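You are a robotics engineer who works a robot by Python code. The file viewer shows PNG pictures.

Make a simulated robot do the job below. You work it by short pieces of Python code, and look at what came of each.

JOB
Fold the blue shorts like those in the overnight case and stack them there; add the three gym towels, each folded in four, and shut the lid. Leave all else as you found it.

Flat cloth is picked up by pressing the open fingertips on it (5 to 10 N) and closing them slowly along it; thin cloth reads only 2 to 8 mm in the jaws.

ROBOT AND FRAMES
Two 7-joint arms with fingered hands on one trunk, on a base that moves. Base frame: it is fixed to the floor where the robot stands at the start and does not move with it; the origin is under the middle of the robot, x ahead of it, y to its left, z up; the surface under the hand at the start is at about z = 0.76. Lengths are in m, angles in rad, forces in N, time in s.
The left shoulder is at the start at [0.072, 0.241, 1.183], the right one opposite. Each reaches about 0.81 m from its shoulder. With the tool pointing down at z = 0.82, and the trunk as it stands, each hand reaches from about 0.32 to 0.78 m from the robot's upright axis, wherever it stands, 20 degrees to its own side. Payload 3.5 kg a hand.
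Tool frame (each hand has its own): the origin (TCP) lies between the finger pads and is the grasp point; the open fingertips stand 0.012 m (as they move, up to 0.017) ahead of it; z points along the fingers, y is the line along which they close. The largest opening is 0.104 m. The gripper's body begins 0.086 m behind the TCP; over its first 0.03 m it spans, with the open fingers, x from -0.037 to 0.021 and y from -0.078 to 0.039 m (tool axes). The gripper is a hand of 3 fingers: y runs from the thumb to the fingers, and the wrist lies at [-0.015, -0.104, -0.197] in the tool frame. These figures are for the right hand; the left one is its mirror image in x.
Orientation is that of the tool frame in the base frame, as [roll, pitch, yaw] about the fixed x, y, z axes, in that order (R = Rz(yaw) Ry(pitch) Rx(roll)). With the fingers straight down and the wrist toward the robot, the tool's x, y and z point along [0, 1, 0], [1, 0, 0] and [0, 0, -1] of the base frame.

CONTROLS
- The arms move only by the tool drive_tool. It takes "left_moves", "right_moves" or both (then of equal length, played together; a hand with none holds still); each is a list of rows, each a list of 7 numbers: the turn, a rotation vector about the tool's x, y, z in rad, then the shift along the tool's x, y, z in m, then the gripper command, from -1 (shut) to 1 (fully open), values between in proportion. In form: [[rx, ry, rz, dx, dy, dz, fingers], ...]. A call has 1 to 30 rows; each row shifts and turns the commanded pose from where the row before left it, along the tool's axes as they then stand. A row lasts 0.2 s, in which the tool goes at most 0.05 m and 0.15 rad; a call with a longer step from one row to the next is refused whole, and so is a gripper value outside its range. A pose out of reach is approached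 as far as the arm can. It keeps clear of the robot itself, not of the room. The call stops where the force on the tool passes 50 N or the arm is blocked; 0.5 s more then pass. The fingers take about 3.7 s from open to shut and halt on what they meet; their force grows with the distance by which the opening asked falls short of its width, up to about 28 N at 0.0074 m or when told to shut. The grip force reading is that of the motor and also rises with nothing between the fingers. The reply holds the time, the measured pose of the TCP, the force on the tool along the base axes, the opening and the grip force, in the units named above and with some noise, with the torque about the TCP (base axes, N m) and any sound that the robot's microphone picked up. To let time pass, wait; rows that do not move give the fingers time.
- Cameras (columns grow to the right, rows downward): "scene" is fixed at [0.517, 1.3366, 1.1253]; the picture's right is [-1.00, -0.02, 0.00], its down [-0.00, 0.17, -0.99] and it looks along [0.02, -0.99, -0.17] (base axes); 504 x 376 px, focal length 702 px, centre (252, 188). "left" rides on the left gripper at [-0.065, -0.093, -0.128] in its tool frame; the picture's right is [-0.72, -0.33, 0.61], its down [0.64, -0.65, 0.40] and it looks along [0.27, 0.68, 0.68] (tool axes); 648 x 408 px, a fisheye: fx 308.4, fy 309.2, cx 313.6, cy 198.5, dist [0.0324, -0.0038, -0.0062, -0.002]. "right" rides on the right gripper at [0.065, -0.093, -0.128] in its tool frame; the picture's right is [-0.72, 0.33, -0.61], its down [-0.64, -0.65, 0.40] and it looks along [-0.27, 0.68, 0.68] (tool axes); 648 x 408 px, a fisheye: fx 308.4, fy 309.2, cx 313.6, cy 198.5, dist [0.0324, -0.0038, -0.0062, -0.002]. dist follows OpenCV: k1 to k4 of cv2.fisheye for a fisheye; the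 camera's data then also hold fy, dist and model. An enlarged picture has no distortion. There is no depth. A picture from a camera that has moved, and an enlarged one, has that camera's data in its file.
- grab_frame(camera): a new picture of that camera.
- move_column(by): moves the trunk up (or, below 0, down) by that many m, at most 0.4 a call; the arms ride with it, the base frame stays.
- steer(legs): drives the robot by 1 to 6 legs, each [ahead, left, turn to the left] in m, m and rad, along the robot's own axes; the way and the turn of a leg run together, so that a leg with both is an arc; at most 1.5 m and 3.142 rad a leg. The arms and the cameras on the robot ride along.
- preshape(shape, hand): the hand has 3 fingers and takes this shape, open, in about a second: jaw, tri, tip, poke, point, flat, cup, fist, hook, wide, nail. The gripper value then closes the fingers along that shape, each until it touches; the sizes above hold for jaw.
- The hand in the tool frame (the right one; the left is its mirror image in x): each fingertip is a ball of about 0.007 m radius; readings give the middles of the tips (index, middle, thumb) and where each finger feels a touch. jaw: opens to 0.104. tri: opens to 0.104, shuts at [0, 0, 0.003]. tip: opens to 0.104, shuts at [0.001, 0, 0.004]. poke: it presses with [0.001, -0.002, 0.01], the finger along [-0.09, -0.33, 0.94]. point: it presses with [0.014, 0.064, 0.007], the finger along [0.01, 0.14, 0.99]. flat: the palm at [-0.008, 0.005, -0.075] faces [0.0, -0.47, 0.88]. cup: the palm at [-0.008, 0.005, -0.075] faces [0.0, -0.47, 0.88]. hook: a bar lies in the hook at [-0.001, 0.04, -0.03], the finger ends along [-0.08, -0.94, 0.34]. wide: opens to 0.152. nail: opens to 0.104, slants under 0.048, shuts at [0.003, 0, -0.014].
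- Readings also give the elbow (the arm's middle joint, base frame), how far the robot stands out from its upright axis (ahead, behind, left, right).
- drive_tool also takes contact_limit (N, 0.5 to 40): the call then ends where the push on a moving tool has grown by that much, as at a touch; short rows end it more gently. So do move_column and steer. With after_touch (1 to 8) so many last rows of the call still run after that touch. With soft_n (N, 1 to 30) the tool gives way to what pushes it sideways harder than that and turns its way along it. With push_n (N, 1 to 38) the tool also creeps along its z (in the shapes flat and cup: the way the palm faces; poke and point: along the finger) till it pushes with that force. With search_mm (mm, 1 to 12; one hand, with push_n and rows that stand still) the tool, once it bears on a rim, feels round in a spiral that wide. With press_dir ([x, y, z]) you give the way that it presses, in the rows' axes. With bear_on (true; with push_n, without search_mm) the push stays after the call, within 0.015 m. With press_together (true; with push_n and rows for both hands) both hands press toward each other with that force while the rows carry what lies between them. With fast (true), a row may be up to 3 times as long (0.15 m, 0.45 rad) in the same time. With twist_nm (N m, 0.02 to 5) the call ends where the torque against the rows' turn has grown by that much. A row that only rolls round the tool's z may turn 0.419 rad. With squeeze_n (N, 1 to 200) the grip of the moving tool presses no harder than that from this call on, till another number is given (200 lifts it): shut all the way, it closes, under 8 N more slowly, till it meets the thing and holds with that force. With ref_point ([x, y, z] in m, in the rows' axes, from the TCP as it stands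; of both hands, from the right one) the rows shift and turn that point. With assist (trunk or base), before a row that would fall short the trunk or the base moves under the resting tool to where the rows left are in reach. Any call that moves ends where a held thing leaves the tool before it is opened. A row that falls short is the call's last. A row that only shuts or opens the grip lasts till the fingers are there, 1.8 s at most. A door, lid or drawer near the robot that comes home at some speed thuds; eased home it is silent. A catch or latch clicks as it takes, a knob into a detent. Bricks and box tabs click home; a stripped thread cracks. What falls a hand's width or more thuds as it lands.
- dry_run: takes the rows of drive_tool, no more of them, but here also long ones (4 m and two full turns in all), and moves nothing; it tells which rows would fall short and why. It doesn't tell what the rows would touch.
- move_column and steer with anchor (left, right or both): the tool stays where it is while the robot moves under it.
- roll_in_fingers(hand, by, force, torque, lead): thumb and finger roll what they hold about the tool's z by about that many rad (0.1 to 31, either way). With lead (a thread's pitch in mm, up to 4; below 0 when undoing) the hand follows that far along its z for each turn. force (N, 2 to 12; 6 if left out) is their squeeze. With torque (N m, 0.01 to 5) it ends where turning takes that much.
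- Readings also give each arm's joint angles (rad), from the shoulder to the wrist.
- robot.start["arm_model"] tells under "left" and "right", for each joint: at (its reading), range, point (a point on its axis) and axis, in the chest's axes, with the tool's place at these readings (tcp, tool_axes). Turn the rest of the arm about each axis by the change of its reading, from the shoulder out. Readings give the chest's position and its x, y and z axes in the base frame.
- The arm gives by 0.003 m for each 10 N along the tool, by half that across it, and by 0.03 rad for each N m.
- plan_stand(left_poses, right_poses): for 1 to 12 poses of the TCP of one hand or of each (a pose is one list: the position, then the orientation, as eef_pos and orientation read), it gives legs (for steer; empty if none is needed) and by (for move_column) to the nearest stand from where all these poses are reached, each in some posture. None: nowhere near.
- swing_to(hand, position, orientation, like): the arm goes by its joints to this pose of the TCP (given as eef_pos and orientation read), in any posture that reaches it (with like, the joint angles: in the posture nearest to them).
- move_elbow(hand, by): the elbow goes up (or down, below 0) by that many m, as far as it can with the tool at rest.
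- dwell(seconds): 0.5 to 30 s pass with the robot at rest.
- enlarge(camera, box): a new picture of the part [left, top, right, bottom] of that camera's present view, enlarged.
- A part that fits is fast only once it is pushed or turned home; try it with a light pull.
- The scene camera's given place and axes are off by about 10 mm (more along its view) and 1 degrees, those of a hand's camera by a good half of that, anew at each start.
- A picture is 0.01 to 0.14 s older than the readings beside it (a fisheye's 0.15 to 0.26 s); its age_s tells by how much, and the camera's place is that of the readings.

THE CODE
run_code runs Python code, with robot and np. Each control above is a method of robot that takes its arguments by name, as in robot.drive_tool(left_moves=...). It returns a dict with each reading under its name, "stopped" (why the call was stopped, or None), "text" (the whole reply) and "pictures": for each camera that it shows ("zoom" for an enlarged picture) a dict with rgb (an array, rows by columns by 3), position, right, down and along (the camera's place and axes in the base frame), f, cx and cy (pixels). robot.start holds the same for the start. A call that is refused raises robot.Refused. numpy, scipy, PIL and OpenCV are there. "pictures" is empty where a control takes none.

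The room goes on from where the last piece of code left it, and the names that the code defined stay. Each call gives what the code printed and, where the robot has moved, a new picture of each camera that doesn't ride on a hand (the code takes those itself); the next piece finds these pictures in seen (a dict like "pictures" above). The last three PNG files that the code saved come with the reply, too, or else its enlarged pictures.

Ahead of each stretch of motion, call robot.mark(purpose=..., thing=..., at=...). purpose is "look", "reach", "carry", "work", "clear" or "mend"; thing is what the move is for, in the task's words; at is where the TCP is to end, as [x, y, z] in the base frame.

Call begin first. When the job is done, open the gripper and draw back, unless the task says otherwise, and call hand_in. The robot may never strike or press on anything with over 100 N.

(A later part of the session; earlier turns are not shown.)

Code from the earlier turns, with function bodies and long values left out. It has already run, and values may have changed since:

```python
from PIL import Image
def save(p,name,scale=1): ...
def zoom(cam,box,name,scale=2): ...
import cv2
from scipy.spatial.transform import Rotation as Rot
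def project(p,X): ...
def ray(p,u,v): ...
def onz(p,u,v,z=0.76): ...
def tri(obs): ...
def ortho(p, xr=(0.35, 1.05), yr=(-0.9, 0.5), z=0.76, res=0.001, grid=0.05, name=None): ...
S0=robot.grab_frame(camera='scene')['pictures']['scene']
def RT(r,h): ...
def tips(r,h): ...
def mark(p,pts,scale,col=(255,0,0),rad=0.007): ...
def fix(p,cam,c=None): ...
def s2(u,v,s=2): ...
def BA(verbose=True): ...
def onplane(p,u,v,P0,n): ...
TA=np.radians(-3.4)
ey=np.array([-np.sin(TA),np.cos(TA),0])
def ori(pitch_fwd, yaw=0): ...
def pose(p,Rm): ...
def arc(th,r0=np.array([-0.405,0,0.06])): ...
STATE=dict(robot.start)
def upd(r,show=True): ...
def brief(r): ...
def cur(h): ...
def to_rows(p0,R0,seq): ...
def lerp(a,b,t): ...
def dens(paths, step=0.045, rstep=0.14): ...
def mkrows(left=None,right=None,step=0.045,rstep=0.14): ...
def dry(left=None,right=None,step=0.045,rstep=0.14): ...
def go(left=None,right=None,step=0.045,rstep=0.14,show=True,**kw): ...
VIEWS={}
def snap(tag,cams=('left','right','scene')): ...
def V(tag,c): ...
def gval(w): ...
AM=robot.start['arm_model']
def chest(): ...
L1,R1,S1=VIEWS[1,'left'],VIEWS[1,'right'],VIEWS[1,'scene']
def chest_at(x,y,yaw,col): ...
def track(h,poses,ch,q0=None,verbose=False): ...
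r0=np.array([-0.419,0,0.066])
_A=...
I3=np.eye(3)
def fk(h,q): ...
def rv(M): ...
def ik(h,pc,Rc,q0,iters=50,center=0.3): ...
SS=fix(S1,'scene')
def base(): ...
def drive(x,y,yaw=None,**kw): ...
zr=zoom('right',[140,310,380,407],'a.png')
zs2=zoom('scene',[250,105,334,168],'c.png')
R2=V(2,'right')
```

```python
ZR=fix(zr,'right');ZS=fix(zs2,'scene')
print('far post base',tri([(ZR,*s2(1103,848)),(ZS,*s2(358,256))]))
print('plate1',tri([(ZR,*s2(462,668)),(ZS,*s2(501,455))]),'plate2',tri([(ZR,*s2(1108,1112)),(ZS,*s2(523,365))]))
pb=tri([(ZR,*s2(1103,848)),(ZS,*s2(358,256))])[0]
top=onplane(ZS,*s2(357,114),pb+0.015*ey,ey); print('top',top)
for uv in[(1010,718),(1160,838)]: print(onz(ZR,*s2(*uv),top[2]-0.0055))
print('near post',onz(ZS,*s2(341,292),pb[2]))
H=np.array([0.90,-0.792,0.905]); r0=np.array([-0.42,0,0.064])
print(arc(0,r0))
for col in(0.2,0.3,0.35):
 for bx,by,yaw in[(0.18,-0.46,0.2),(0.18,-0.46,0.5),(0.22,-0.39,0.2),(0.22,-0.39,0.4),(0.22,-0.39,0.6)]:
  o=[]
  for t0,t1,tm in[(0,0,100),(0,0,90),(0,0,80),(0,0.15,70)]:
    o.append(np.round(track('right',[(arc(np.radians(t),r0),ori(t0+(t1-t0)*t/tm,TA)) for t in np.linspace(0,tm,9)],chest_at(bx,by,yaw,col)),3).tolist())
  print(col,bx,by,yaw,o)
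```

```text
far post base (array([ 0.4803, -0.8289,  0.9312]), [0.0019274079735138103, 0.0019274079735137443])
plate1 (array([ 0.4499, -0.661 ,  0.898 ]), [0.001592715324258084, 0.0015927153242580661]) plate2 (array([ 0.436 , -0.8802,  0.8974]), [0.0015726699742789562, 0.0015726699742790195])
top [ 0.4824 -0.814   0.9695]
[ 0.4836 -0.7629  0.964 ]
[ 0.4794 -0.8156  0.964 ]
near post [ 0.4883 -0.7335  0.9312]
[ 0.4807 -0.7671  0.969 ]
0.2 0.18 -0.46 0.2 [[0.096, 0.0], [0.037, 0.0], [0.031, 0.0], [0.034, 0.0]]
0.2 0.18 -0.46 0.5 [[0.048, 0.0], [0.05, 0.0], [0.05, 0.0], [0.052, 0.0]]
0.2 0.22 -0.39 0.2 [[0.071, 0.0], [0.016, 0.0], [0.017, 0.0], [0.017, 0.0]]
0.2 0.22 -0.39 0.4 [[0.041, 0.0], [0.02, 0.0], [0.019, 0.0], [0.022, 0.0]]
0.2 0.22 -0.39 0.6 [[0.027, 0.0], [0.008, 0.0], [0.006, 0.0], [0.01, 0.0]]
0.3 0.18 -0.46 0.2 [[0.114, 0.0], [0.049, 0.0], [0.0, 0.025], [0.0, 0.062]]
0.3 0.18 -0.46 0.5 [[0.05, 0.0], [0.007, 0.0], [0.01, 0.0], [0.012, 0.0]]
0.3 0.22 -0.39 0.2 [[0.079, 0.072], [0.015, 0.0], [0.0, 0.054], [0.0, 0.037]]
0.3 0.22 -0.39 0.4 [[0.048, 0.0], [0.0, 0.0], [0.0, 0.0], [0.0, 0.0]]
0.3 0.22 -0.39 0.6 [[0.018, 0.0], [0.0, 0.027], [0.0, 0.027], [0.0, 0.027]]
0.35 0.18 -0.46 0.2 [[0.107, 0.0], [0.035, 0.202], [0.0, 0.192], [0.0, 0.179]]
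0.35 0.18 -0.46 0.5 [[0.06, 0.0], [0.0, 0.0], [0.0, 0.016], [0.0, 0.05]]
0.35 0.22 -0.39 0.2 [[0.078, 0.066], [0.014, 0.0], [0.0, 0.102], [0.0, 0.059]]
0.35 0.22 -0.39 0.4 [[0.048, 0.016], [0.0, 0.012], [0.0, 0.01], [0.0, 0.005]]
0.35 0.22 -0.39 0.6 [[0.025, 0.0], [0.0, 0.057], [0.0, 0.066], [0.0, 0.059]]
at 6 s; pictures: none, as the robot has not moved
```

```python
robot.mark(purpose='reach',thing='lid handle of the overnight case',at=[0.483,-0.78,0.964])
upd(robot.move_column(by=0.11,anchor='both')); print(STATE['chest position'],STATE['chest axes'])
drive(0.215,-0.385,0.35,anchor='right')
HB=np.array([0.483,-0.780,0.964]); H=HB-Rot.from_euler('z',TA).apply(r0)
print(H)
dry(right=[(HB+[0,0,0.05],ori(0,TA),gval(0.05)),(HB,None,None)]+[(arc(np.radians(t),r0),None,-1) for t in range(10,91,10)])
```

```text
t=8.0 stopped=None
 l p=[0.4634, -0.3054, 1.091] o=[-3.138, 0.0, 1.573] F=[-0.2, -0.2, 0.4] w=0.1036 g=0.1 q=[0.58, 0.5, -1.16, 1.98, 0.13, -1.49, 1.2]
 r p=[0.4901, -0.6082, 1.1209] o=[3.14, 0.0, 1.573] F=[0.7, 0.0, 1.0] w=0.1036 g=0.1 q=[0.17, 0.45, -0.39, 2.07, 0.18, -1.45, 0.54]
[0.0675, -0.3991, 1.494] [[1.0, 0.0035, -0.0067], [-0.0035, 1.0, 0.0], [0.0067, 0.0, 1.0]]
t=10.7 stopped=None
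 l p=[0.5215, -0.2319, 1.0917] o=[-3.138, 0.0, 1.763] F=[-0.2, -0.1, 0.1] w=0.1036 g=0.0 q=[0.58, 0.5, -1.16, 1.98, 0.13, -1.49, 1.2]
 r p=[0.4899, -0.6079, 1.1213] o=[-3.142, 0.0, 1.579] F=[0.4, 0.0, 1.2] w=0.1036 g=0.1 q=[-0.36, 0.59, -0.16, 2.48, 0.06, -1.44, 0.73]
 cut short: leg 1
 base [ 0.1482 -0.3996  0.198 ] chest [0.1504, -0.399, 1.494]
[ 0.9023 -0.8049  0.9   ]
25 rows: right hand would fall short: row 23, 24, 25 (row 23: joint 1 at its end (1 is at the shoulder); short by 0.034 m and 0.0 rad; no clear posture reaches the last pose from here; it does with the base 0.2 m ahead and 0.0 to the left; with assist the robot looks for a place from which the rows are in reach)
right fingertips at the last pose, as now bent (base frame): [[1.024, -0.806, 1.317], [1.024, -0.823, 1.316], [0.907, -0.805, 1.318]]
at 11 s; pictures: scene
```

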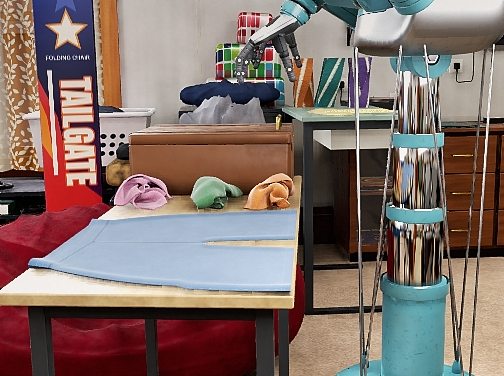

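```python
robot.mark(purpose='reach',thing='lid handle of the overnight case',at=list(HB))
go(right=[(HB+[0,0.03,0.09],ori(0,TA),gval(0.05)),(HB+[0,0,0.04],None,gval(0.045))],step=0.035)
snap(3)
Image.fromarray(mark(V(3,'right'),[HB,HB+0.047*ey,HB-0.047*ey]+list(tips(STATE,'right')),2)).save('r.png')
zs3=robot.enlarge(camera='scene',box=[230,75,330,150])['pictures']['zoom']
Image.fromarray(mark(fix(zs3,'scene'),[HB]+list(tips(STATE,'right')),2)).save('s.png')
```

```text
t=12.6 stopped=None
 l p=[0.5213, -0.232, 1.0919] o=[-3.14, 0.0, 1.763] F=[0.2, -0.1, 0.1] w=0.1036 g=0.1 q=[0.58, 0.5, -1.16, 1.98, 0.13, -1.49, 1.2]
 r p=[0.4828, -0.7802, 1.004] o=[3.138, 0.002, 1.513] F=[0.5, 0.8, 0.7] w=0.0438 g=0.2 q=[-0.74, 0.72, 0.18, 1.97, 0.3, -0.67, 0.62]
 right joints allow a turn about the tool's z of: [4.538, -0.524]
at 13 s; pictures: scene, r.png, s.png
```

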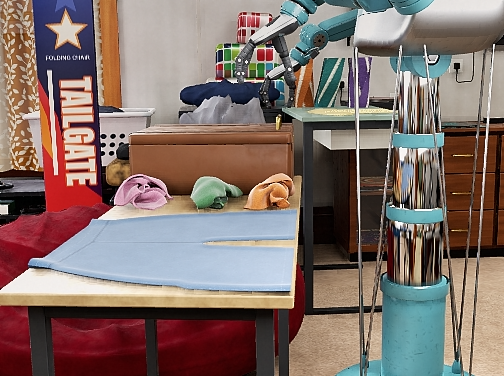

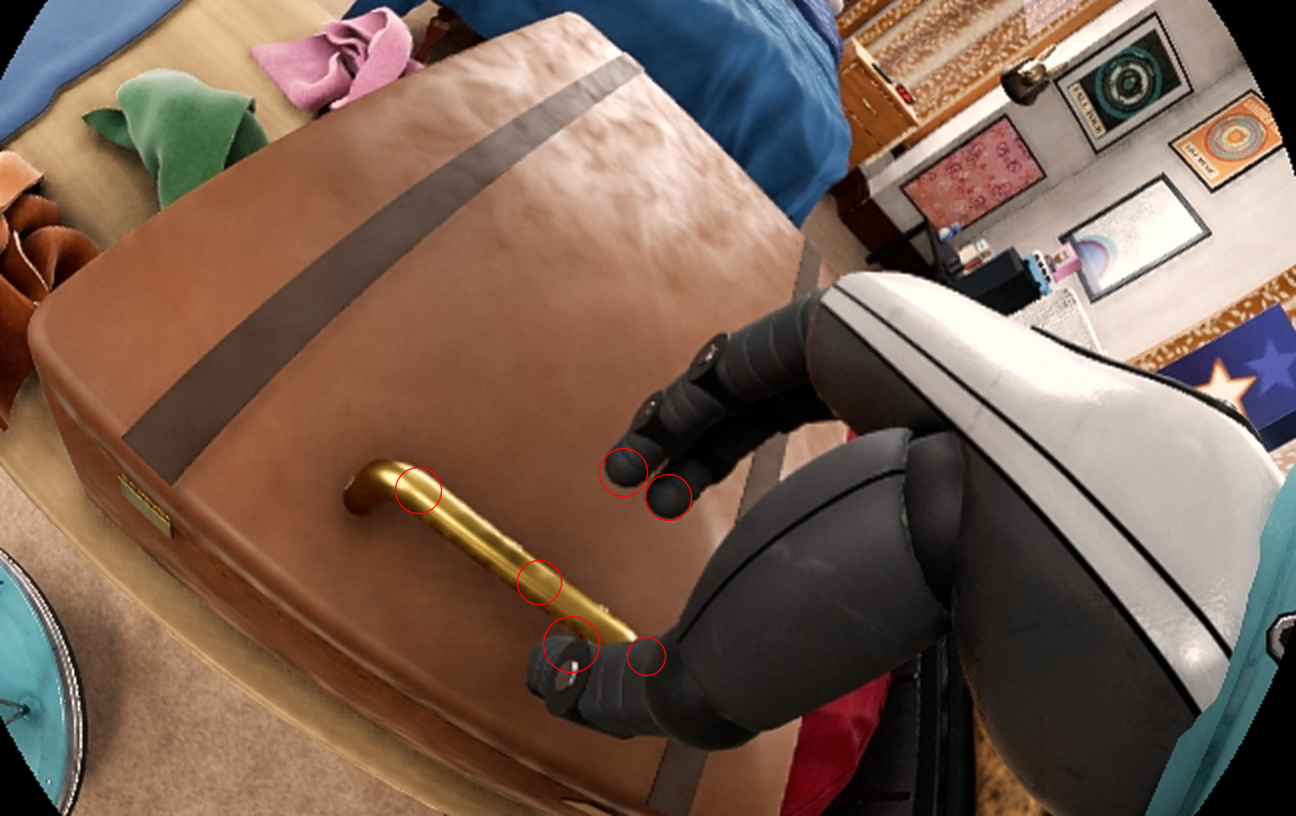

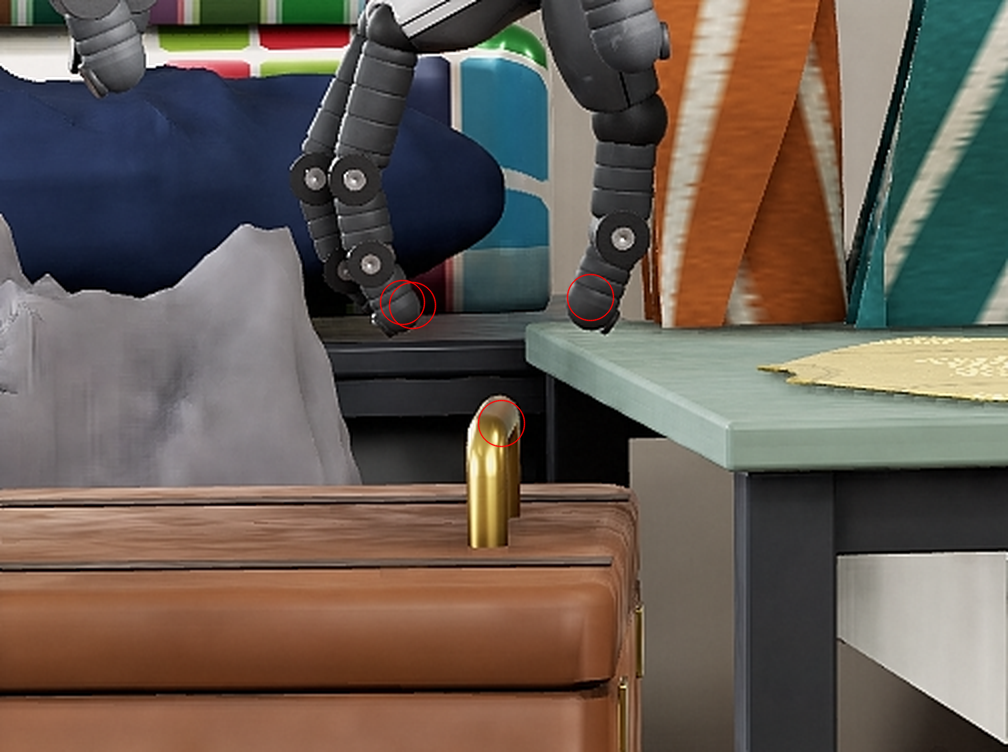

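```python
G0=HB+np.array([0.0005,0.004,-0.008])
go(right=[(G0,None,gval(0.04))],step=0.025)
go(right=[(None,None,-1)])
print(STATE['right_fingertips'])
off=G0-HB
robot.mark(purpose='work',thing='lid of the overnight case',at=list(arc(np.radians(60),r0)+off))
go(right=[(arc(np.radians(t),r0)+off,None,-1) for t in (2,5,10,15,20)],step=0.04)
upd(robot.dwell(seconds=0.5))
snap(4); save(VIEWS[4,'right'],'r.png',2)
```

```text
t=13.4 stopped=None
 l p=[0.5214, -0.2319, 1.0919] o=[-3.14, 0.0, 1.763] F=[0.2, 0.1, 0.2] w=0.1036 g=0.0 q=[0.58, 0.5, -1.16, 1.99, 0.13, -1.49, 1.2]
 r p=[0.4836, -0.7749, 0.9553] o=[3.138, 0.002, 1.513] F=[0.8, 0.5, 0.9] w=0.0425 g=0.0 q=[-0.62, 0.66, 0.06, 1.79, 0.23, -0.57, 0.62]
 right joints allow a turn about the tool's z of: [1.222, -0.524]
t=16.6 stopped=None
 l p=[0.5212, -0.2318, 1.0919] o=[-3.14, 0.0, 1.763] F=[0.3, 0.1, 0.1] w=0.1036 g=0.2 q=[0.58, 0.5, -1.16, 1.99, 0.13, -1.49, 1.2]
 r p=[0.4833, -0.7752, 0.9568] o=[3.138, 0.0, 1.51] F=[-0.2, 0.7, -0.4] w=0.0000 g=28.0 q=[-0.63, 0.67, 0.07, 1.8, 0.23, -0.57, 0.62]
 right_touch: [[0.0049, 0.0034, -0.0043], -, [0.0002, -0.0029, -0.0047]] | right joints allow a turn about the tool's z of: [1.222, -0.524]
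[[0.0068, 0.0037, 0.0043], [-0.009, 0.0007, 0.0012], [0.0006, -0.0046, 0.0011]]
t=18.1 stopped=None
 l p=[0.5213, -0.2318, 1.0918] o=[-3.14, 0.0, 1.763] F=[0.2, -0.2, 0.1] w=0.1036 g=0.1 q=[0.58, 0.5, -1.16, 1.99, 0.13, -1.49, 1.2]
 r p=[0.5305, -0.7785, 1.0951] o=[3.14, 0.002, 1.51] F=[-2.9, 1.0, -1.8] w=0.0000 g=28.3 q=[-0.71, 0.92, 0.32, 2.14, 0.5, -0.91, 0.68]
 right_touch: [[0.0066, 0.0064, -0.0116], -, [0.0001, -0.0031, -0.0046]] | right joints allow a turn about the tool's z of: [4.363, -0.524]
t=18.6 stopped=None
 l p=[0.5211, -0.2318, 1.0919] o=[-3.14, 0.002, 1.763] F=[0.4, -0.2, 0.2] w=0.1036 g=0.0 q=[0.58, 0.5, -1.16, 1.99, 0.13, -1.49, 1.2]
 r p=[0.531, -0.7785, 1.0957] o=[3.138, 0.002, 1.51] F=[-2.8, 1.0, -1.2] w=0.0000 g=27.6 q=[-0.71, 0.92, 0.32, 2.14, 0.5, -0.92, 0.68]
 right_touch: [[0.0072, 0.006, -0.0115], -, [0.0008, -0.0032, -0.0041]]
at 19 s; pictures: scene, r.png
```

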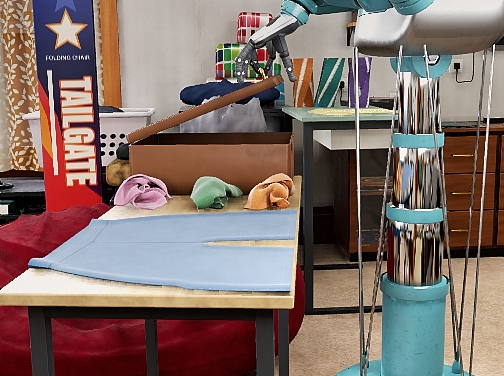

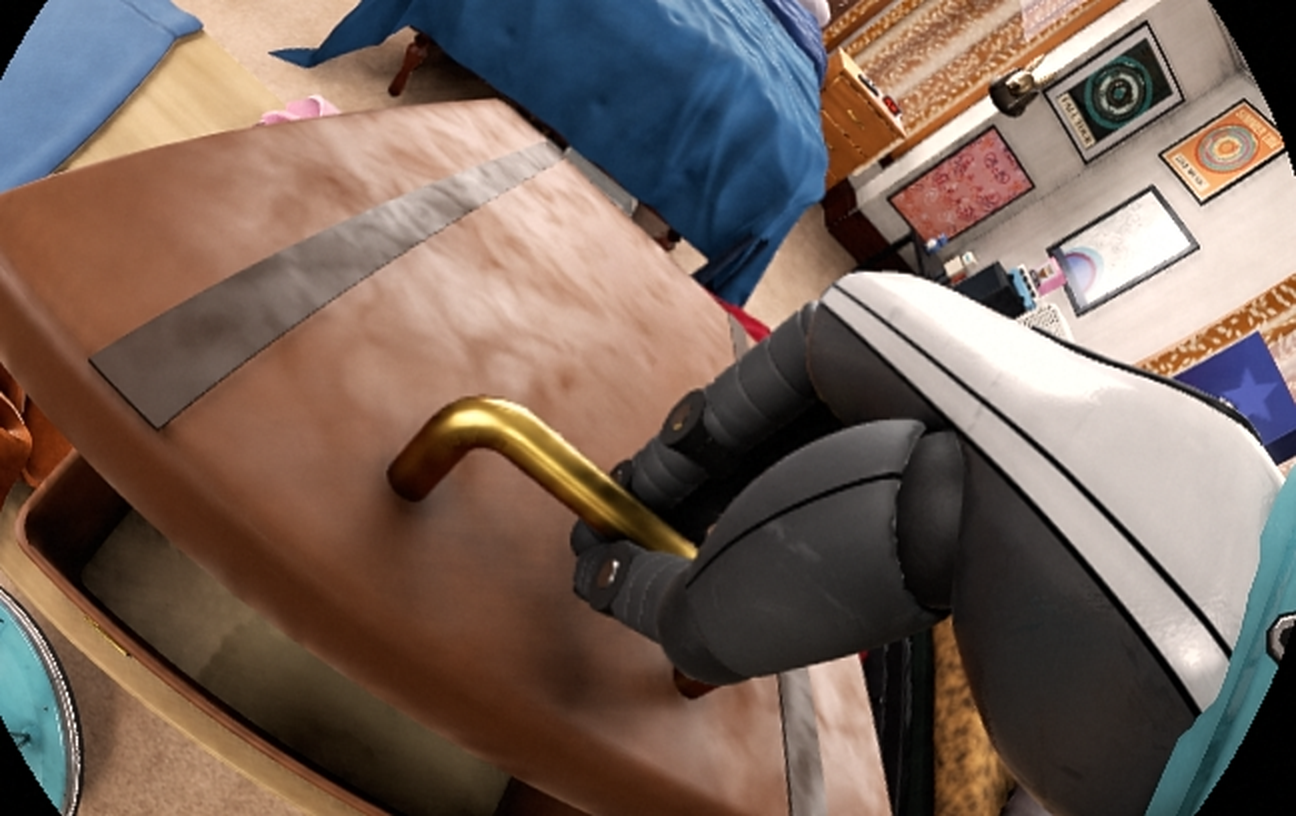

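```python
go(right=[(arc(np.radians(t),r0)+off,None,-1) for t in range(25,56,5)],step=0.04)
snap(5); save(VIEWS[5,'right'],'r.png',2);save(VIEWS[5,'left'],'l.png',2)
zs5=zoom('scene',[100,0,330,200],'s.png')
print(STATE['right_torque'],STATE['chest position'])
```

```text
t=20.6 stopped=None
 l p=[0.5221, -0.232, 1.0916] o=[-3.138, 0.0, 1.763] F=[0.1, -0.4, 0.1] w=0.1036 g=0.0 q=[0.58, 0.5, -1.16, 1.98, 0.13, -1.49, 1.2]
 r p=[0.7169, -0.79, 1.2718] o=[-3.14, 0.002, 1.511] F=[2.0, 2.3, -4.6] w=0.0000 g=28.5 q=[0.53, 1.18, -0.3, 1.68, 0.95, -1.28, 0.48]
 right_touch: [[0.0076, 0.0072, -0.014], -, -] | right joints allow a turn about the tool's z of: [2.443, -1.571]
[-0.04, 0.0, -0.06] [0.151, -0.399, 1.494]
at 21 s; pictures: scene, r.png, l.png, s.png
```

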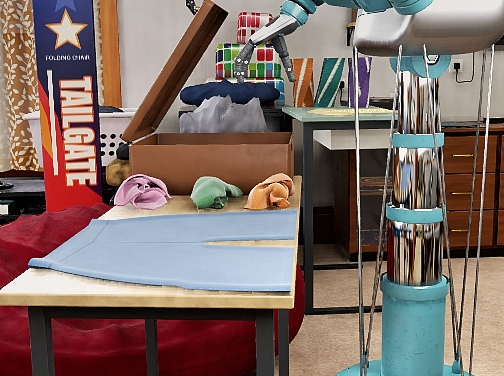

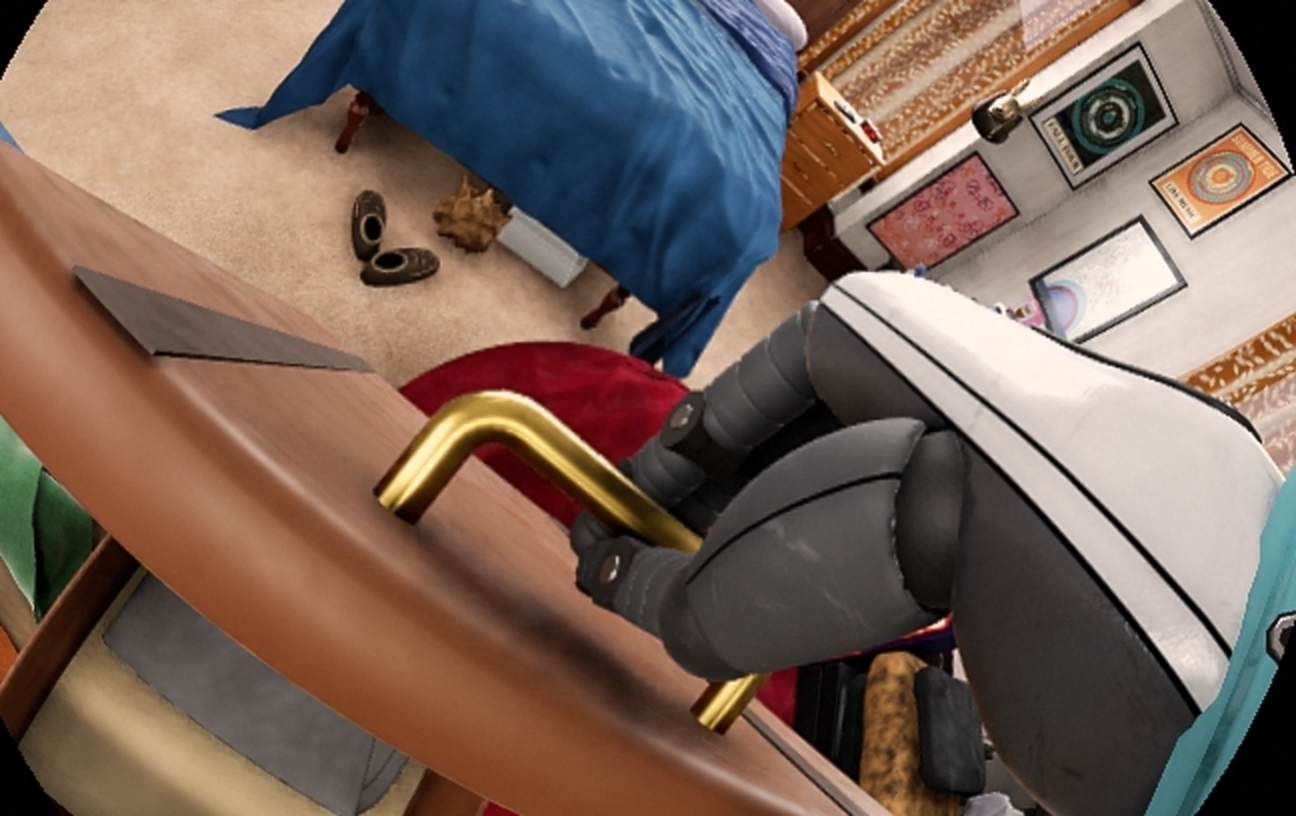

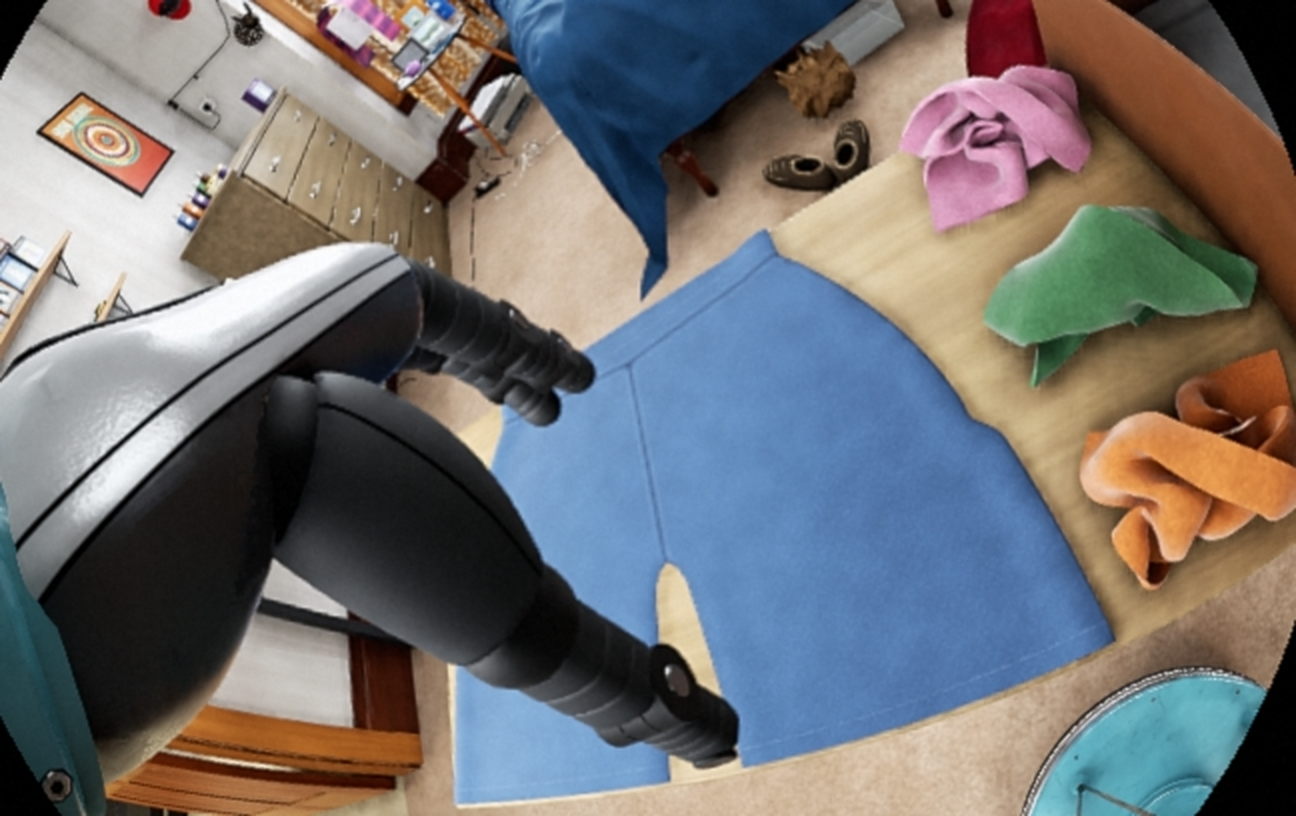

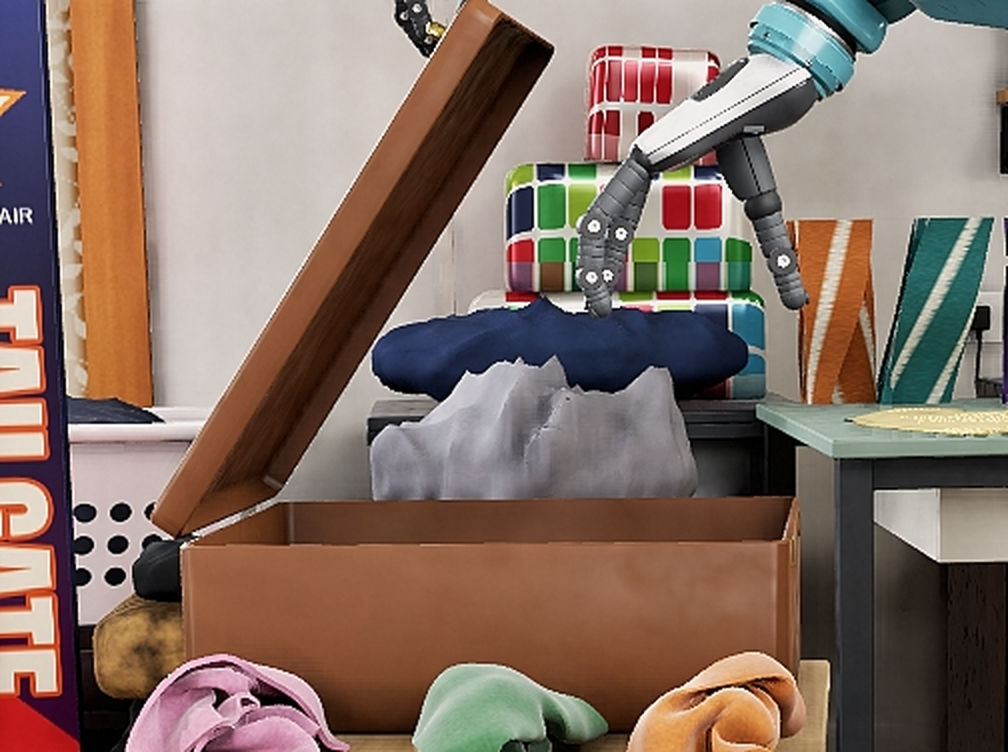

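```python
robot.mark(purpose='work',thing='lid of the overnight case',at=list(arc(np.radians(95),r0)+off))
drive(0.235,-0.385,0.6,anchor='right')
H=H+np.array([0.004,0,0]); r0=np.array([-0.424,0,0.064])
print(arc(np.radians(55),r0)+off, cur('right')[0])
for tl in(0,-0.1,-0.2):
    dry(right=[(arc(np.radians(t),r0)+off,ori(tl*(t-55)/40,TA),-1) for t in range(60,106,5)])
```

```text
t=22.0 stopped=None
 l p=[0.5243, -0.2101, 1.0916] o=[-3.138, 0.0, 1.824] F=[0.1, 0.0, -0.2] w=0.1036 g=0.0 q=[0.58, 0.5, -1.16, 1.98, 0.13, -1.49, 1.2]
 r p=[0.7169, -0.7902, 1.2719] o=[3.142, 0.0, 1.508] F=[3.0, 1.1, -3.8] w=0.0000 g=28.5 q=[0.18, 1.42, -0.12, 1.8, 1.07, -1.11, 0.63]
 right_touch: [[0.0063, 0.0068, -0.0142], -, -] | cut short: leg 1
 base [ 0.1622 -0.4034  0.255 ] chest [0.1641, -0.3992, 1.494]
[ 0.7163 -0.7896  1.276 ] [ 0.7169 -0.7902  1.2719]
10 rows: right hand would fall short: row 6, 7, 8, 9, 10 (row 6: the arm is stretched; short by 0.031 m and 0.0 rad; no clear posture reaches the last pose from here; it does with the base 0.3 m ahead and 0.0 to the left; with assist the robot looks for a place from which the rows are in reach)
right fingertips at the last pose, as now bent (base frame): [[1.081, -0.805, 1.28], [1.075, -0.82, 1.283], [1.074, -0.81, 1.283]]
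10 rows: right hand would fall short: row 5, 6, 7, 8, 9, 10 (row 5: the arm is stretched; short by 0.006 m and 0.0 rad; no clear posture reaches the last pose from here; it does with the base 0.3 m ahead and 0.0 to the left; with assist the robot looks for a place from which the rows are in reach)
right fingertips at the last pose, as now bent (base frame): [[1.081, -0.805, 1.28], [1.075, -0.82, 1.283], [1.074, -0.81, 1.284]]
10 rows: right hand would fall short: row 5, 6, 7, 8, 9, 10 (row 5: the arm is stretched; short by 0.019 m and 0.017 rad; no clear posture reaches the last pose from here; it does with the base 0.212 m ahead and -0.212 to the left; with assist the robot looks for a place from which the rows are in reach)
right fingertips at the last pose, as now bent (base frame): [[1.08, -0.805, 1.28], [1.075, -0.82, 1.284], [1.074, -0.81, 1.284]]
at 22 s; pictures: scene
```

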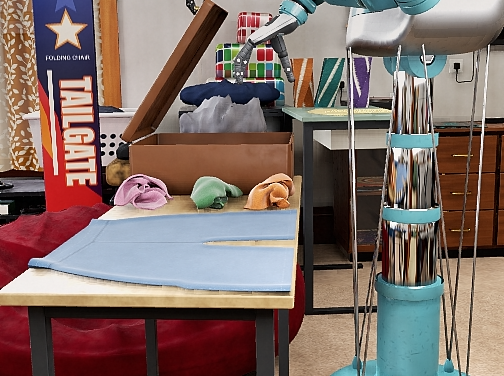

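```python
print(STATE['text'])
def family(h,p,Rm,ch,n=40,seed=0):
    rng=np.random.default_rng(seed); sols=[]
    for i in range(n):
        q0=np.array([rng.uniform(-0.8,2.2),rng.uniform(0,2),rng.uniform(-2,1.5),1.7,rng.uniform(-1.5,1.5),rng.uniform(-1.8,0.5),rng.uniform(-1,2)])
        q,err,mg,pts=ik(h,ch[1].T@(np.array(p)-ch[0]),ch[1].T@Rm,q0,center=0)
        if err<0.001: sols.append((np.round(ch[0]+ch[1]@pts[3],2),np.round(q,2),round(mg,2)))
    sols.sort(key=lambda s:s[0][2]); return sols
for s in family('right',*cur('right'),chest(),25): print(*s)
```

```text
t: 22.0
left_eef_pos: [0.5243, -0.2101, 1.0916]
left_orientation: [-3.138, 0.0, 1.824]
left_ft_force: [0.1, 0.0, -0.2]
left_torque: [-0.02, -0.01, 0.0]
left_gripper_width: 0.1036
left_grasp_force: 0.0
left_shape: jaw
left_fingertips: [[-0.0063, 0.0576, 0.0037], [0.0111, 0.0592, 0.0041], [0.0001, -0.0594, 0.0028]]
left_joint angles: [0.581, 0.504, -1.161, 1.984, 0.131, -1.491, 1.201]
left_elbow: [0.246, -0.002, 1.268]
right_eef_pos: [0.7169, -0.7902, 1.2719]
right_orientation: [3.142, 0.0, 1.508]
right_ft_force: [3.0, 1.1, -3.8]
right_torque: [-0.03, 0.21, -0.05]
right_gripper_width: 0.0
right_grasp_force: 28.5
right_shape: jaw
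right_fingertips: [[0.0062, 0.0037, 0.004], [-0.0088, -0.0017, 0.0005], [0.0009, -0.0027, 0.0015]]
right_touch: [[0.0063, 0.0068, -0.0142], -, -]
right_joint angles: [0.176, 1.419, -0.122, 1.798, 1.072, -1.112, 0.632]
right_elbow: [0.353, -0.906, 1.45]
trunk travel left (down, up): [-0.588, 0.166]
robot x, y, heading: [0.1622, -0.4034, 0.255]
stands out: [0.48, 0.24, 0.43, 0.6]
chest position: [0.1641, -0.3992, 1.494]
chest axes: [[0.9679, 0.2512, -0.0072], [-0.2512, 0.9679, 0.0002], [0.007, 0.0016, 1.0]]
cut short: leg 1
[ 0.42 -0.73  1.27] [ 0.51  0.45  0.54  1.8   0.29 -1.82 -0.18] 0.19
[ 0.41 -0.76  1.28] [ 0.44  0.55  0.47  1.8   0.41 -1.78 -0.06] 0.23
[ 0.39 -0.81  1.3 ] [ 0.34  0.73  0.36  1.8   0.59 -1.67  0.13] 0.33
[ 0.38 -0.82  1.31] [ 0.31  0.81  0.31  1.8   0.66 -1.62  0.2 ] 0.39
[ 0.51 -0.57  1.35] [ 1.05 -0.06  1.11  1.8  -0.49 -1.74 -0.98] 0.27
[ 0.36 -0.87  1.36] [ 0.2   1.08  0.16  1.8   0.87 -1.42  0.41] 0.59
[ 0.35 -0.91  1.48] [ 0.47  1.51 -0.5   1.8   1.12 -1.02  0.69] 0.72
[ 0.35 -0.91  1.48] [ 0.8   1.53 -0.85  1.8   1.13 -0.99  0.7 ] 0.72
[ 0.35 -0.91  1.48] [ 0.68  1.53 -0.73  1.8   1.13 -1.    0.7 ] 0.72
[ 0.53 -0.53  1.49] [ 1.57 -0.16  1.65  1.8   2.23  1.36  1.73] 0.24
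[ 0.36 -0.91  1.49] [ 1.1   1.54 -1.16  1.8   1.14 -0.98  0.71] 0.72
[ 0.36 -0.91  1.49] [ 0.95  1.54 -1.01  1.8   1.14 -0.99  0.7 ] 0.72
[ 0.36 -0.91  1.49] [ 1.5   1.54 -1.58  1.8   1.15 -0.97  0.71] 0.72
[ 0.36 -0.91  1.49] [ 1.58  1.54 -1.65  1.8   1.15 -0.97  0.71] 0.72
[ 0.36 -0.91  1.5 ] [ 2.31  1.53 -2.4   1.8   1.16 -0.94  0.73] 0.16
[ 0.36 -0.91  1.5 ] [-0.75  1.62  0.65  1.8  -1.98  0.93 -2.41] 0.4
[ 0.36 -0.91  1.5 ] [-0.77  1.62  0.67  1.8   1.16 -0.94  0.73] 0.38
[ 0.36 -0.91  1.5 ] [-1.02  1.61  0.93  1.8  -1.99  0.95 -2.42] 0.13
[ 0.36 -0.91  1.52] [-0.38  1.68  0.22  1.8   1.19 -0.87  0.77] 0.72
[ 0.52 -0.56  1.59] [ 1.95 -0.06  2.03  1.8   2.01  1.01  1.5 ] 0.34
[ 0.43 -0.78  1.68] [-0.53  2.48 -0.4   1.8   0.24 -0.03  2.42] 0.08
[ 0.43 -0.78  1.68] [-0.53  2.48 -0.4   1.8   0.38 -0.03  2.28] 0.08
[ 0.43 -0.78  1.68] [-0.52  2.48 -0.4   1.8   0.58 -0.03  2.07] 0.09
[ 0.48 -0.67  1.68] [2.37 0.29 2.47 1.8  1.79 0.45 1.21] 0.1
[ 0.43 -0.78  1.68] [-0.53  2.5  -0.41  1.8  -0.24 -0.03  2.91] 0.07
at 22 s; pictures: none, as the robot has not moved
```

```python
upd(robot.move_elbow(hand='right',by=-0.1))
drive(0.235,-0.385,0.6,anchor='right')
for tl in(0,-0.1,-0.2):
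    dry(right=[(arc(np.radians(t),r0)+off,ori(tl*(t-55)/40,TA),-1) for t in range(60,106,5)])
```

```text
t=23.1 stopped=None
 l p=[0.5245, -0.2101, 1.0914] o=[-3.138, 0.0, 1.824] F=[-0.2, 0.1, 0.2] w=0.1036 g=0.1 q=[0.58, 0.5, -1.16, 1.99, 0.13, -1.49, 1.2]
 r p=[0.7171, -0.7899, 1.2719] o=[3.142, -0.002, 1.508] F=[2.2, 1.1, -4.9] w=0.0000 g=28.5 q=[0.22, 1.03, 0.19, 1.8, 0.84, -1.46, 0.38]
 right_touch: [[0.0073, 0.007, -0.0147], -, -]
t=26.5 stopped=None
 l p=[0.5082, -0.0773, 1.0919] o=[-3.14, 0.0, 2.178] F=[-0.5, -0.3, 0.3] w=0.1036 g=0.0 q=[0.58, 0.5, -1.16, 1.98, 0.13, -1.49, 1.2]
 r p=[0.7197, -0.7887, 1.2724] o=[3.142, 0.0, 1.515] F=[0.3, -6.0, -2.0] w=0.0000 g=27.8 q=[-0.51, 0.58, 1.36, 2.16, 0.9, -1.71, 0.08]
 right_touch: [[0.0064, 0.0075, -0.0144], -, -]
 base [ 0.2293 -0.3828  0.608 ] chest [0.2361, -0.3802, 1.4939]
10 rows: right hand would fall short: row 9, 10 (row 9: joint 1, 5 at its end (1 is at the shoulder); short by 0.025 m and 0.0 rad; no clear posture reaches the last pose from here; it does with the base 0.071 m ahead and -0.071 to the left; with assist the robot looks for a place from which the rows are in reach)
right fingertips at the last pose, as now bent (base frame): [[1.081, -0.805, 1.28], [1.076, -0.82, 1.283], [1.074, -0.81, 1.283]]
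10 rows: right hand would fall short: row 8, 9, 10 (row 8: joint 1 at its end (1 is at the shoulder); short by 0.008 m and 0.0 rad; no clear posture reaches the last pose from here; it does with the base 0.0 m ahead and -0.2 to the left; with assist the robot looks for a place from which the rows are in reach)
right fingertips at the last pose, as now bent (base frame): [[1.08, -0.805, 1.28], [1.075, -0.819, 1.283], [1.074, -0.81, 1.283]]
10 rows: right hand would fall short: row 8, 9, 10 (row 8: the arm is stretched; short by 0.028 m and 0.017 rad; no clear posture reaches the last pose from here; it does with the base 0.0 m ahead and -0.2 to the left; with assist the robot looks for a place from which the rows are in reach)
right fingertips at the last pose, as now bent (base frame): [[1.08, -0.805, 1.28], [1.075, -0.819, 1.284], [1.074, -0.81, 1.284]]
at 27 s; pictures: scene
```

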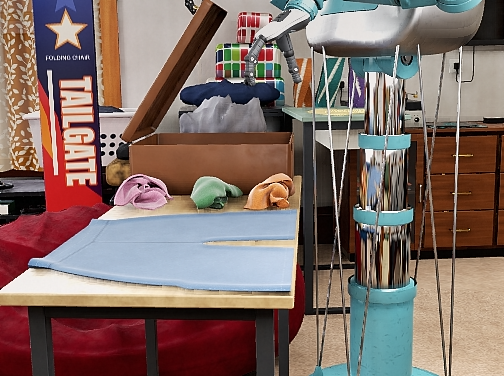

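```python
r0=np.array([-0.420,0,0.0635])
print(arc(np.radians(55),r0)+off)
go(right=[(arc(np.radians(t),r0)+off,ori(0,TA),-1) for t in range(60,81,5)],step=0.04)
snap(6); save(VIEWS[6,'right'],'r.png',2)
```

```text
[ 0.7182 -0.7897  1.2725]
t=28.1 stopped=None
 l p=[0.5081, -0.077, 1.0918] o=[-3.14, 0.0, 2.178] F=[-0.3, -0.2, 0.6] w=0.1036 g=0.1 q=[0.58, 0.5, -1.16, 1.99, 0.13, -1.49, 1.2]
 r p=[0.8945, -0.8003, 1.3161] o=[-3.114, 0.0, 1.513] F=[-2.0, -0.3, -6.3] w=0.0000 g=27.8 q=[-0.27, 1.15, 0.93, 1.44, 0.94, -1.48, 0.12]
 right_touch: [[0.0066, 0.0043, -0.0125], -, [-0.0003, -0.0057, -0.006]] | right joints allow a turn about the tool's z of: [1.047, -0.873]
at 28 s; pictures: scene, r.png
```

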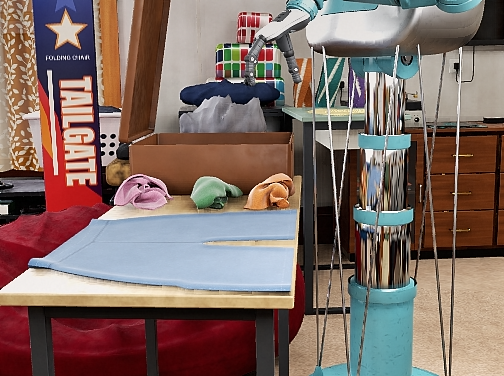

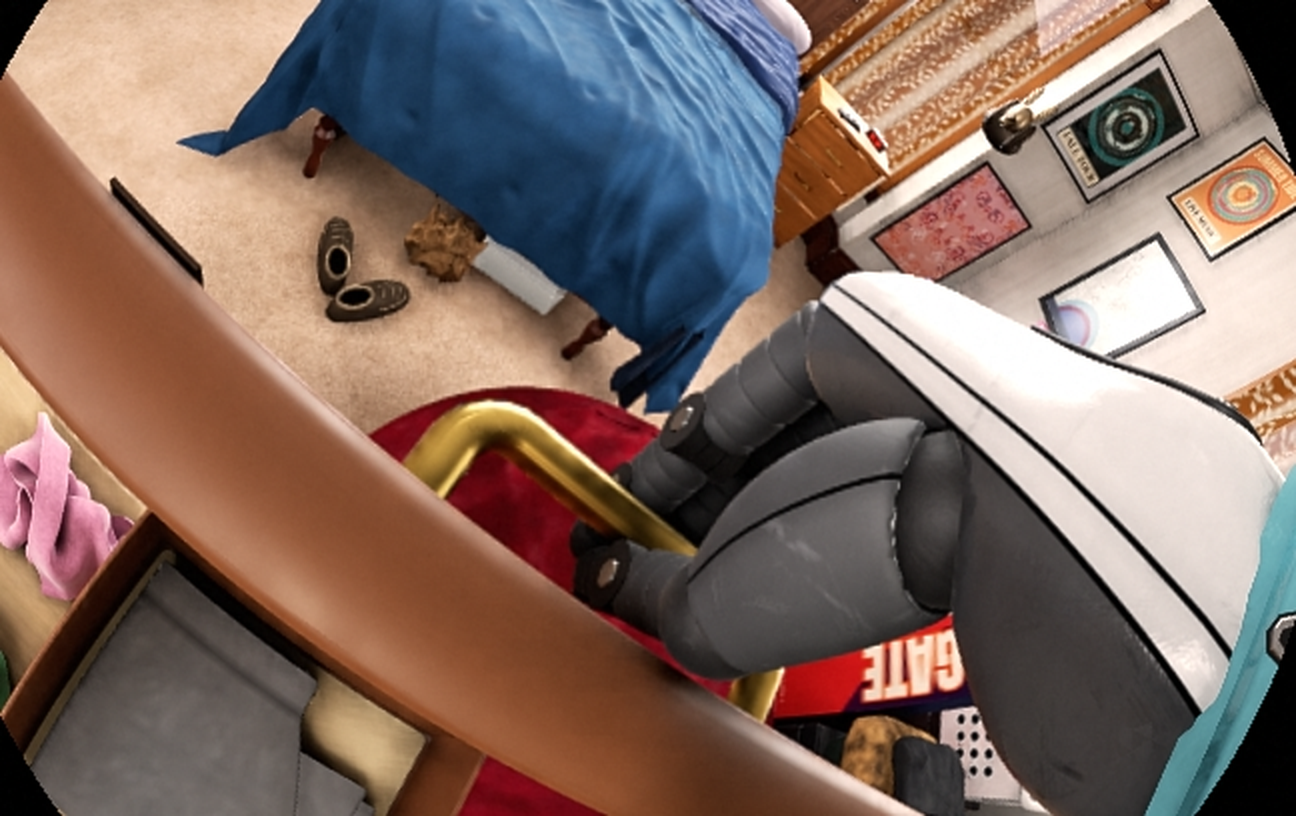

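```python
print(STATE['right_torque'],STATE['right_elbow'])
for tl in(0.12,0.17,0.22):
    dry(right=[(arc(np.radians(t),r0)+off,ori(-tl*(t-78)/12,TA),-1) for t in (83,86,89,92,95,98)])
ortho(V(6,'right'),xr=(0.4,1.0),yr=(-1.0,-0.5),z=0.78,res=0.0007,name='b.png')
```

```text
[0.08, 0.86, -0.02] [0.544, -0.805, 1.392]
6 rows: right hand would fall short: row 5, 6 (row 5: joint 1 at its end (1 is at the shoulder); short by 0.015 m and 0.017 rad; no clear posture reaches the last pose from here; it does with the base 0.0 m ahead and -0.1 to the left; it does with the tool turned by [-0.035, -0.524, 0.0] rad about the base axes; with assist the robot looks for a place from which the rows are in reach)
right fingertips at the last pose, as now bent (base frame): [[1.031, -0.802, 1.298], [1.026, -0.819, 1.303], [1.024, -0.807, 1.301]]
6 rows: right hand would fall short: row 5, 6 (row 5: joint 1 at its end (1 is at the shoulder); short by 0.021 m and 0.035 rad; no clear posture reaches the last pose from here; it does with the base 0.0 m ahead and -0.2 to the left; with assist the robot looks for a place from which the rows are in reach)
right fingertips at the last pose, as now bent (base frame): [[1.03, -0.802, 1.298], [1.026, -0.819, 1.303], [1.024, -0.807, 1.302]]
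6 rows: right hand would fall short: row 4, 5, 6 (row 4: joint 1 at its end (1 is at the shoulder); short by 0.01 m and 0.017 rad; no clear posture reaches the last pose from here; it does with the base 0.0 m ahead and -0.2 to the left; with assist the robot looks for a place from which the rows are in reach)
right fingertips at the last pose, as now bent (base frame): [[1.03, -0.802, 1.298], [1.026, -0.819, 1.303], [1.024, -0.807, 1.302]]
at 28 s; pictures: scene, b.png
```

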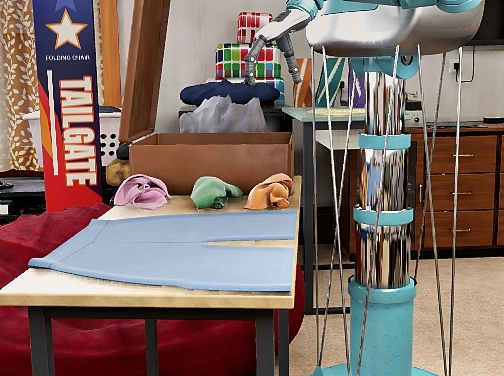

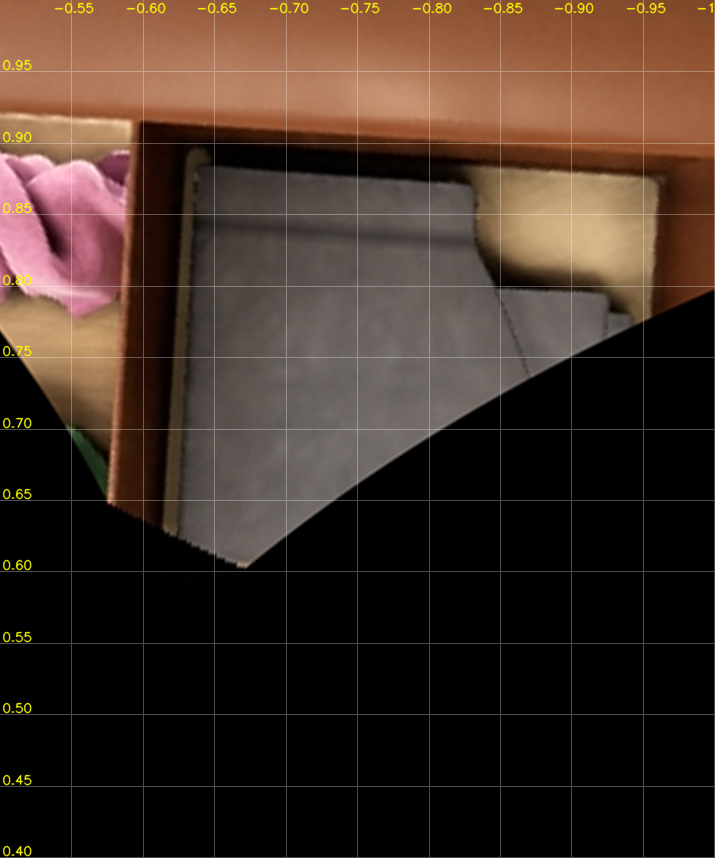

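```python
go(right=[(arc(np.radians(t),r0)+off,ori(tl,TA),-1) for t,tl in ((81.5,-0.07),(84,-0.115),(87,-0.16),(90,-0.2))],step=0.04)
print(STATE['right_torque'])
upd(robot.dwell(seconds=0.5));print(STATE['right_torque'])
snap(7); save(VIEWS[7,'right'],'r.png',2)
```

```text
t=29.7 stopped=None
 l p=[0.5083, -0.0777, 1.0921] o=[-3.14, 0.0, 2.178] F=[-0.4, -0.5, -0.3] w=0.1036 g=0.0 q=[0.58, 0.5, -1.16, 1.99, 0.13, -1.49, 1.2]
 r p=[0.9687, -0.8049, 1.3123] o=[-2.946, 0.003, 1.509] F=[-2.1, -1.5, -11.2] w=0.0000 g=27.9 q=[-0.9, 1.9, 0.42, 0.59, 2.17, -1.02, -0.15]
 right_touch: [[0.0063, 0.0046, -0.012], -, [0.001, -0.005, -0.0057]] | right joints allow a turn about the tool's z of: [1.047, -0.175]
[0.16, 0.64, 0.0]
t=30.2 stopped=None
 l p=[0.5084, -0.0771, 1.0919] o=[-3.138, 0.0, 2.178] F=[-0.2, -0.4, -0.3] w=0.1036 g=0.0 q=[0.58, 0.5, -1.16, 1.99, 0.13, -1.49, 1.2]
 r p=[0.9695, -0.8044, 1.3123] o=[-2.946, 0.003, 1.509] F=[-3.5, -0.7, -10.4] w=0.0000 g=27.9 q=[-0.91, 1.9, 0.42, 0.58, 2.18, -1.02, -0.15]
 right_touch: [[0.0063, 0.0051, -0.0118], -, [0.0005, -0.0052, -0.0059]]
[0.14, 0.64, -0.01]
at 30 s; pictures: scene, r.png
```

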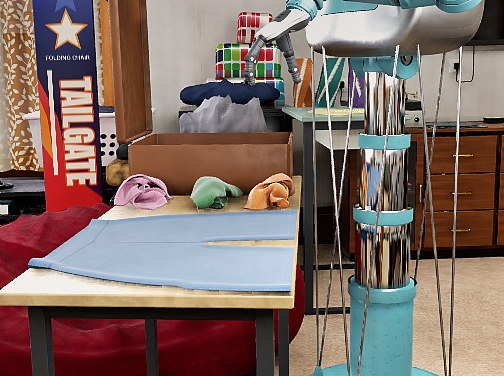

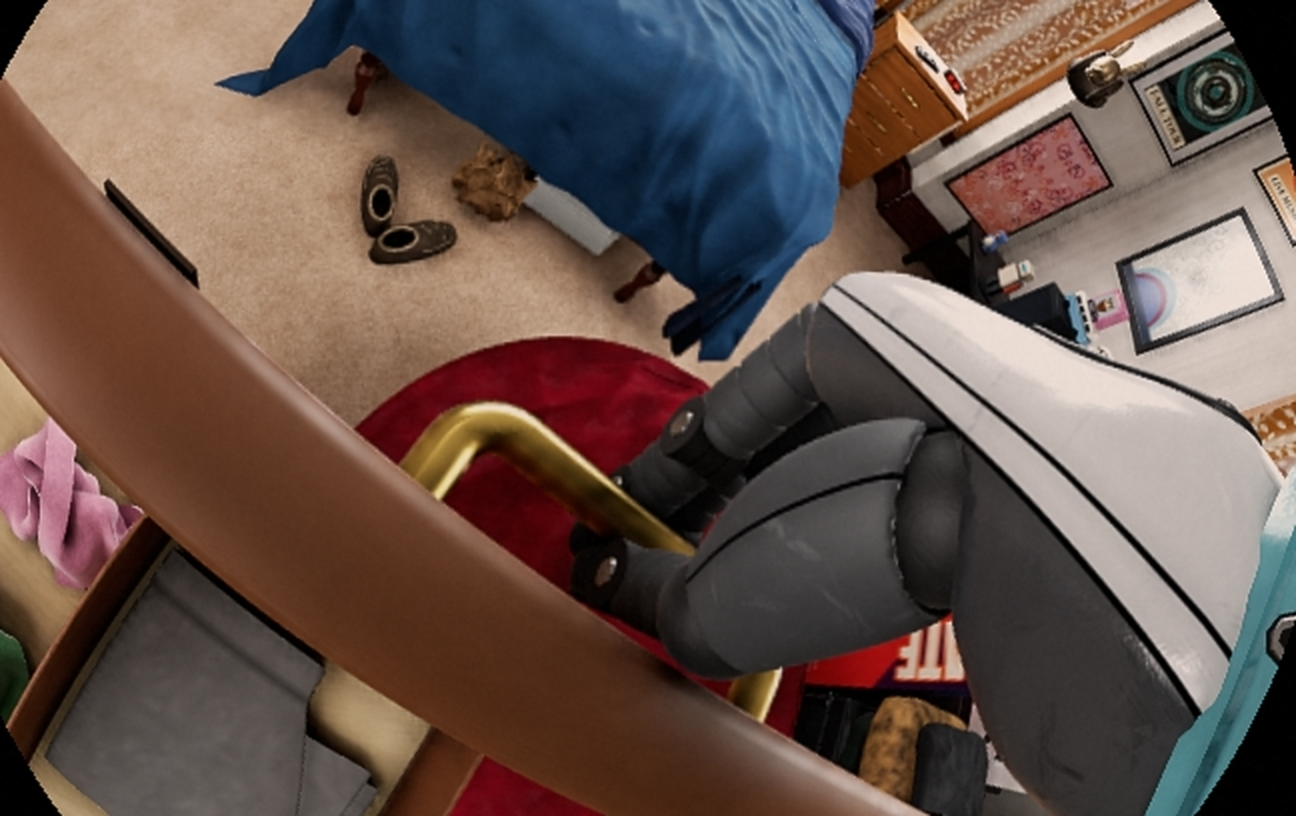

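```python
p,Rm=cur('right')
dry(right=[(p+[0.006,0,-0.002],ori(-0.2,TA),gval(0.017)),(p+[0.008,0,0.04],ori(-0.12,TA)),(p+[0.005,0,0.085],ori(0.05,TA)),(p+[-0.08,0,0.09],ori(0.2,TA))])
robot.mark(purpose='clear',thing='lid of the overnight case',at=list(p+[-0.08,0,0.09]))
go(right=[(p+[0.003,0,-0.002],ori(-0.2,TA),gval(0.008)),(p+[0.007,0,-0.002],None,gval(0.017)),(None,None,gval(0.017))])
print(STATE['right_torque'],STATE['right_fingertips'])
snap(8); save(VIEWS[8,'right'],'r.png',2)
```

```text
6 rows: every row is in reach
right fingertips at the last pose, as now bent (base frame): [[0.893, -0.798, 1.399], [0.886, -0.813, 1.401], [0.885, -0.803, 1.399]]
t=32.1 stopped=None
 l p=[0.5078, -0.0768, 1.0918] o=[-3.14, 0.0, 2.178] F=[0.1, -0.4, -0.1] w=0.1036 g=0.1 q=[0.58, 0.5, -1.16, 1.98, 0.13, -1.49, 1.2]
 r p=[0.9778, -0.8058, 1.3112] o=[-2.965, 0.002, 1.508] F=[0.2, -0.3, 0.8] w=0.0191 g=0.1 q=[-1.04, 1.94, 0.5, 0.47, 2.27, -1.02, -0.22]
 right joints allow a turn about the tool's z of: [0.873, 0.0]
[0.05, 0.05, 0.0] [[0.0052, 0.0145, 0.0039], [-0.0107, 0.0141, 0.0039], [0.0, -0.0197, 0.0028]]
at 32 s; pictures: scene, r.png
```

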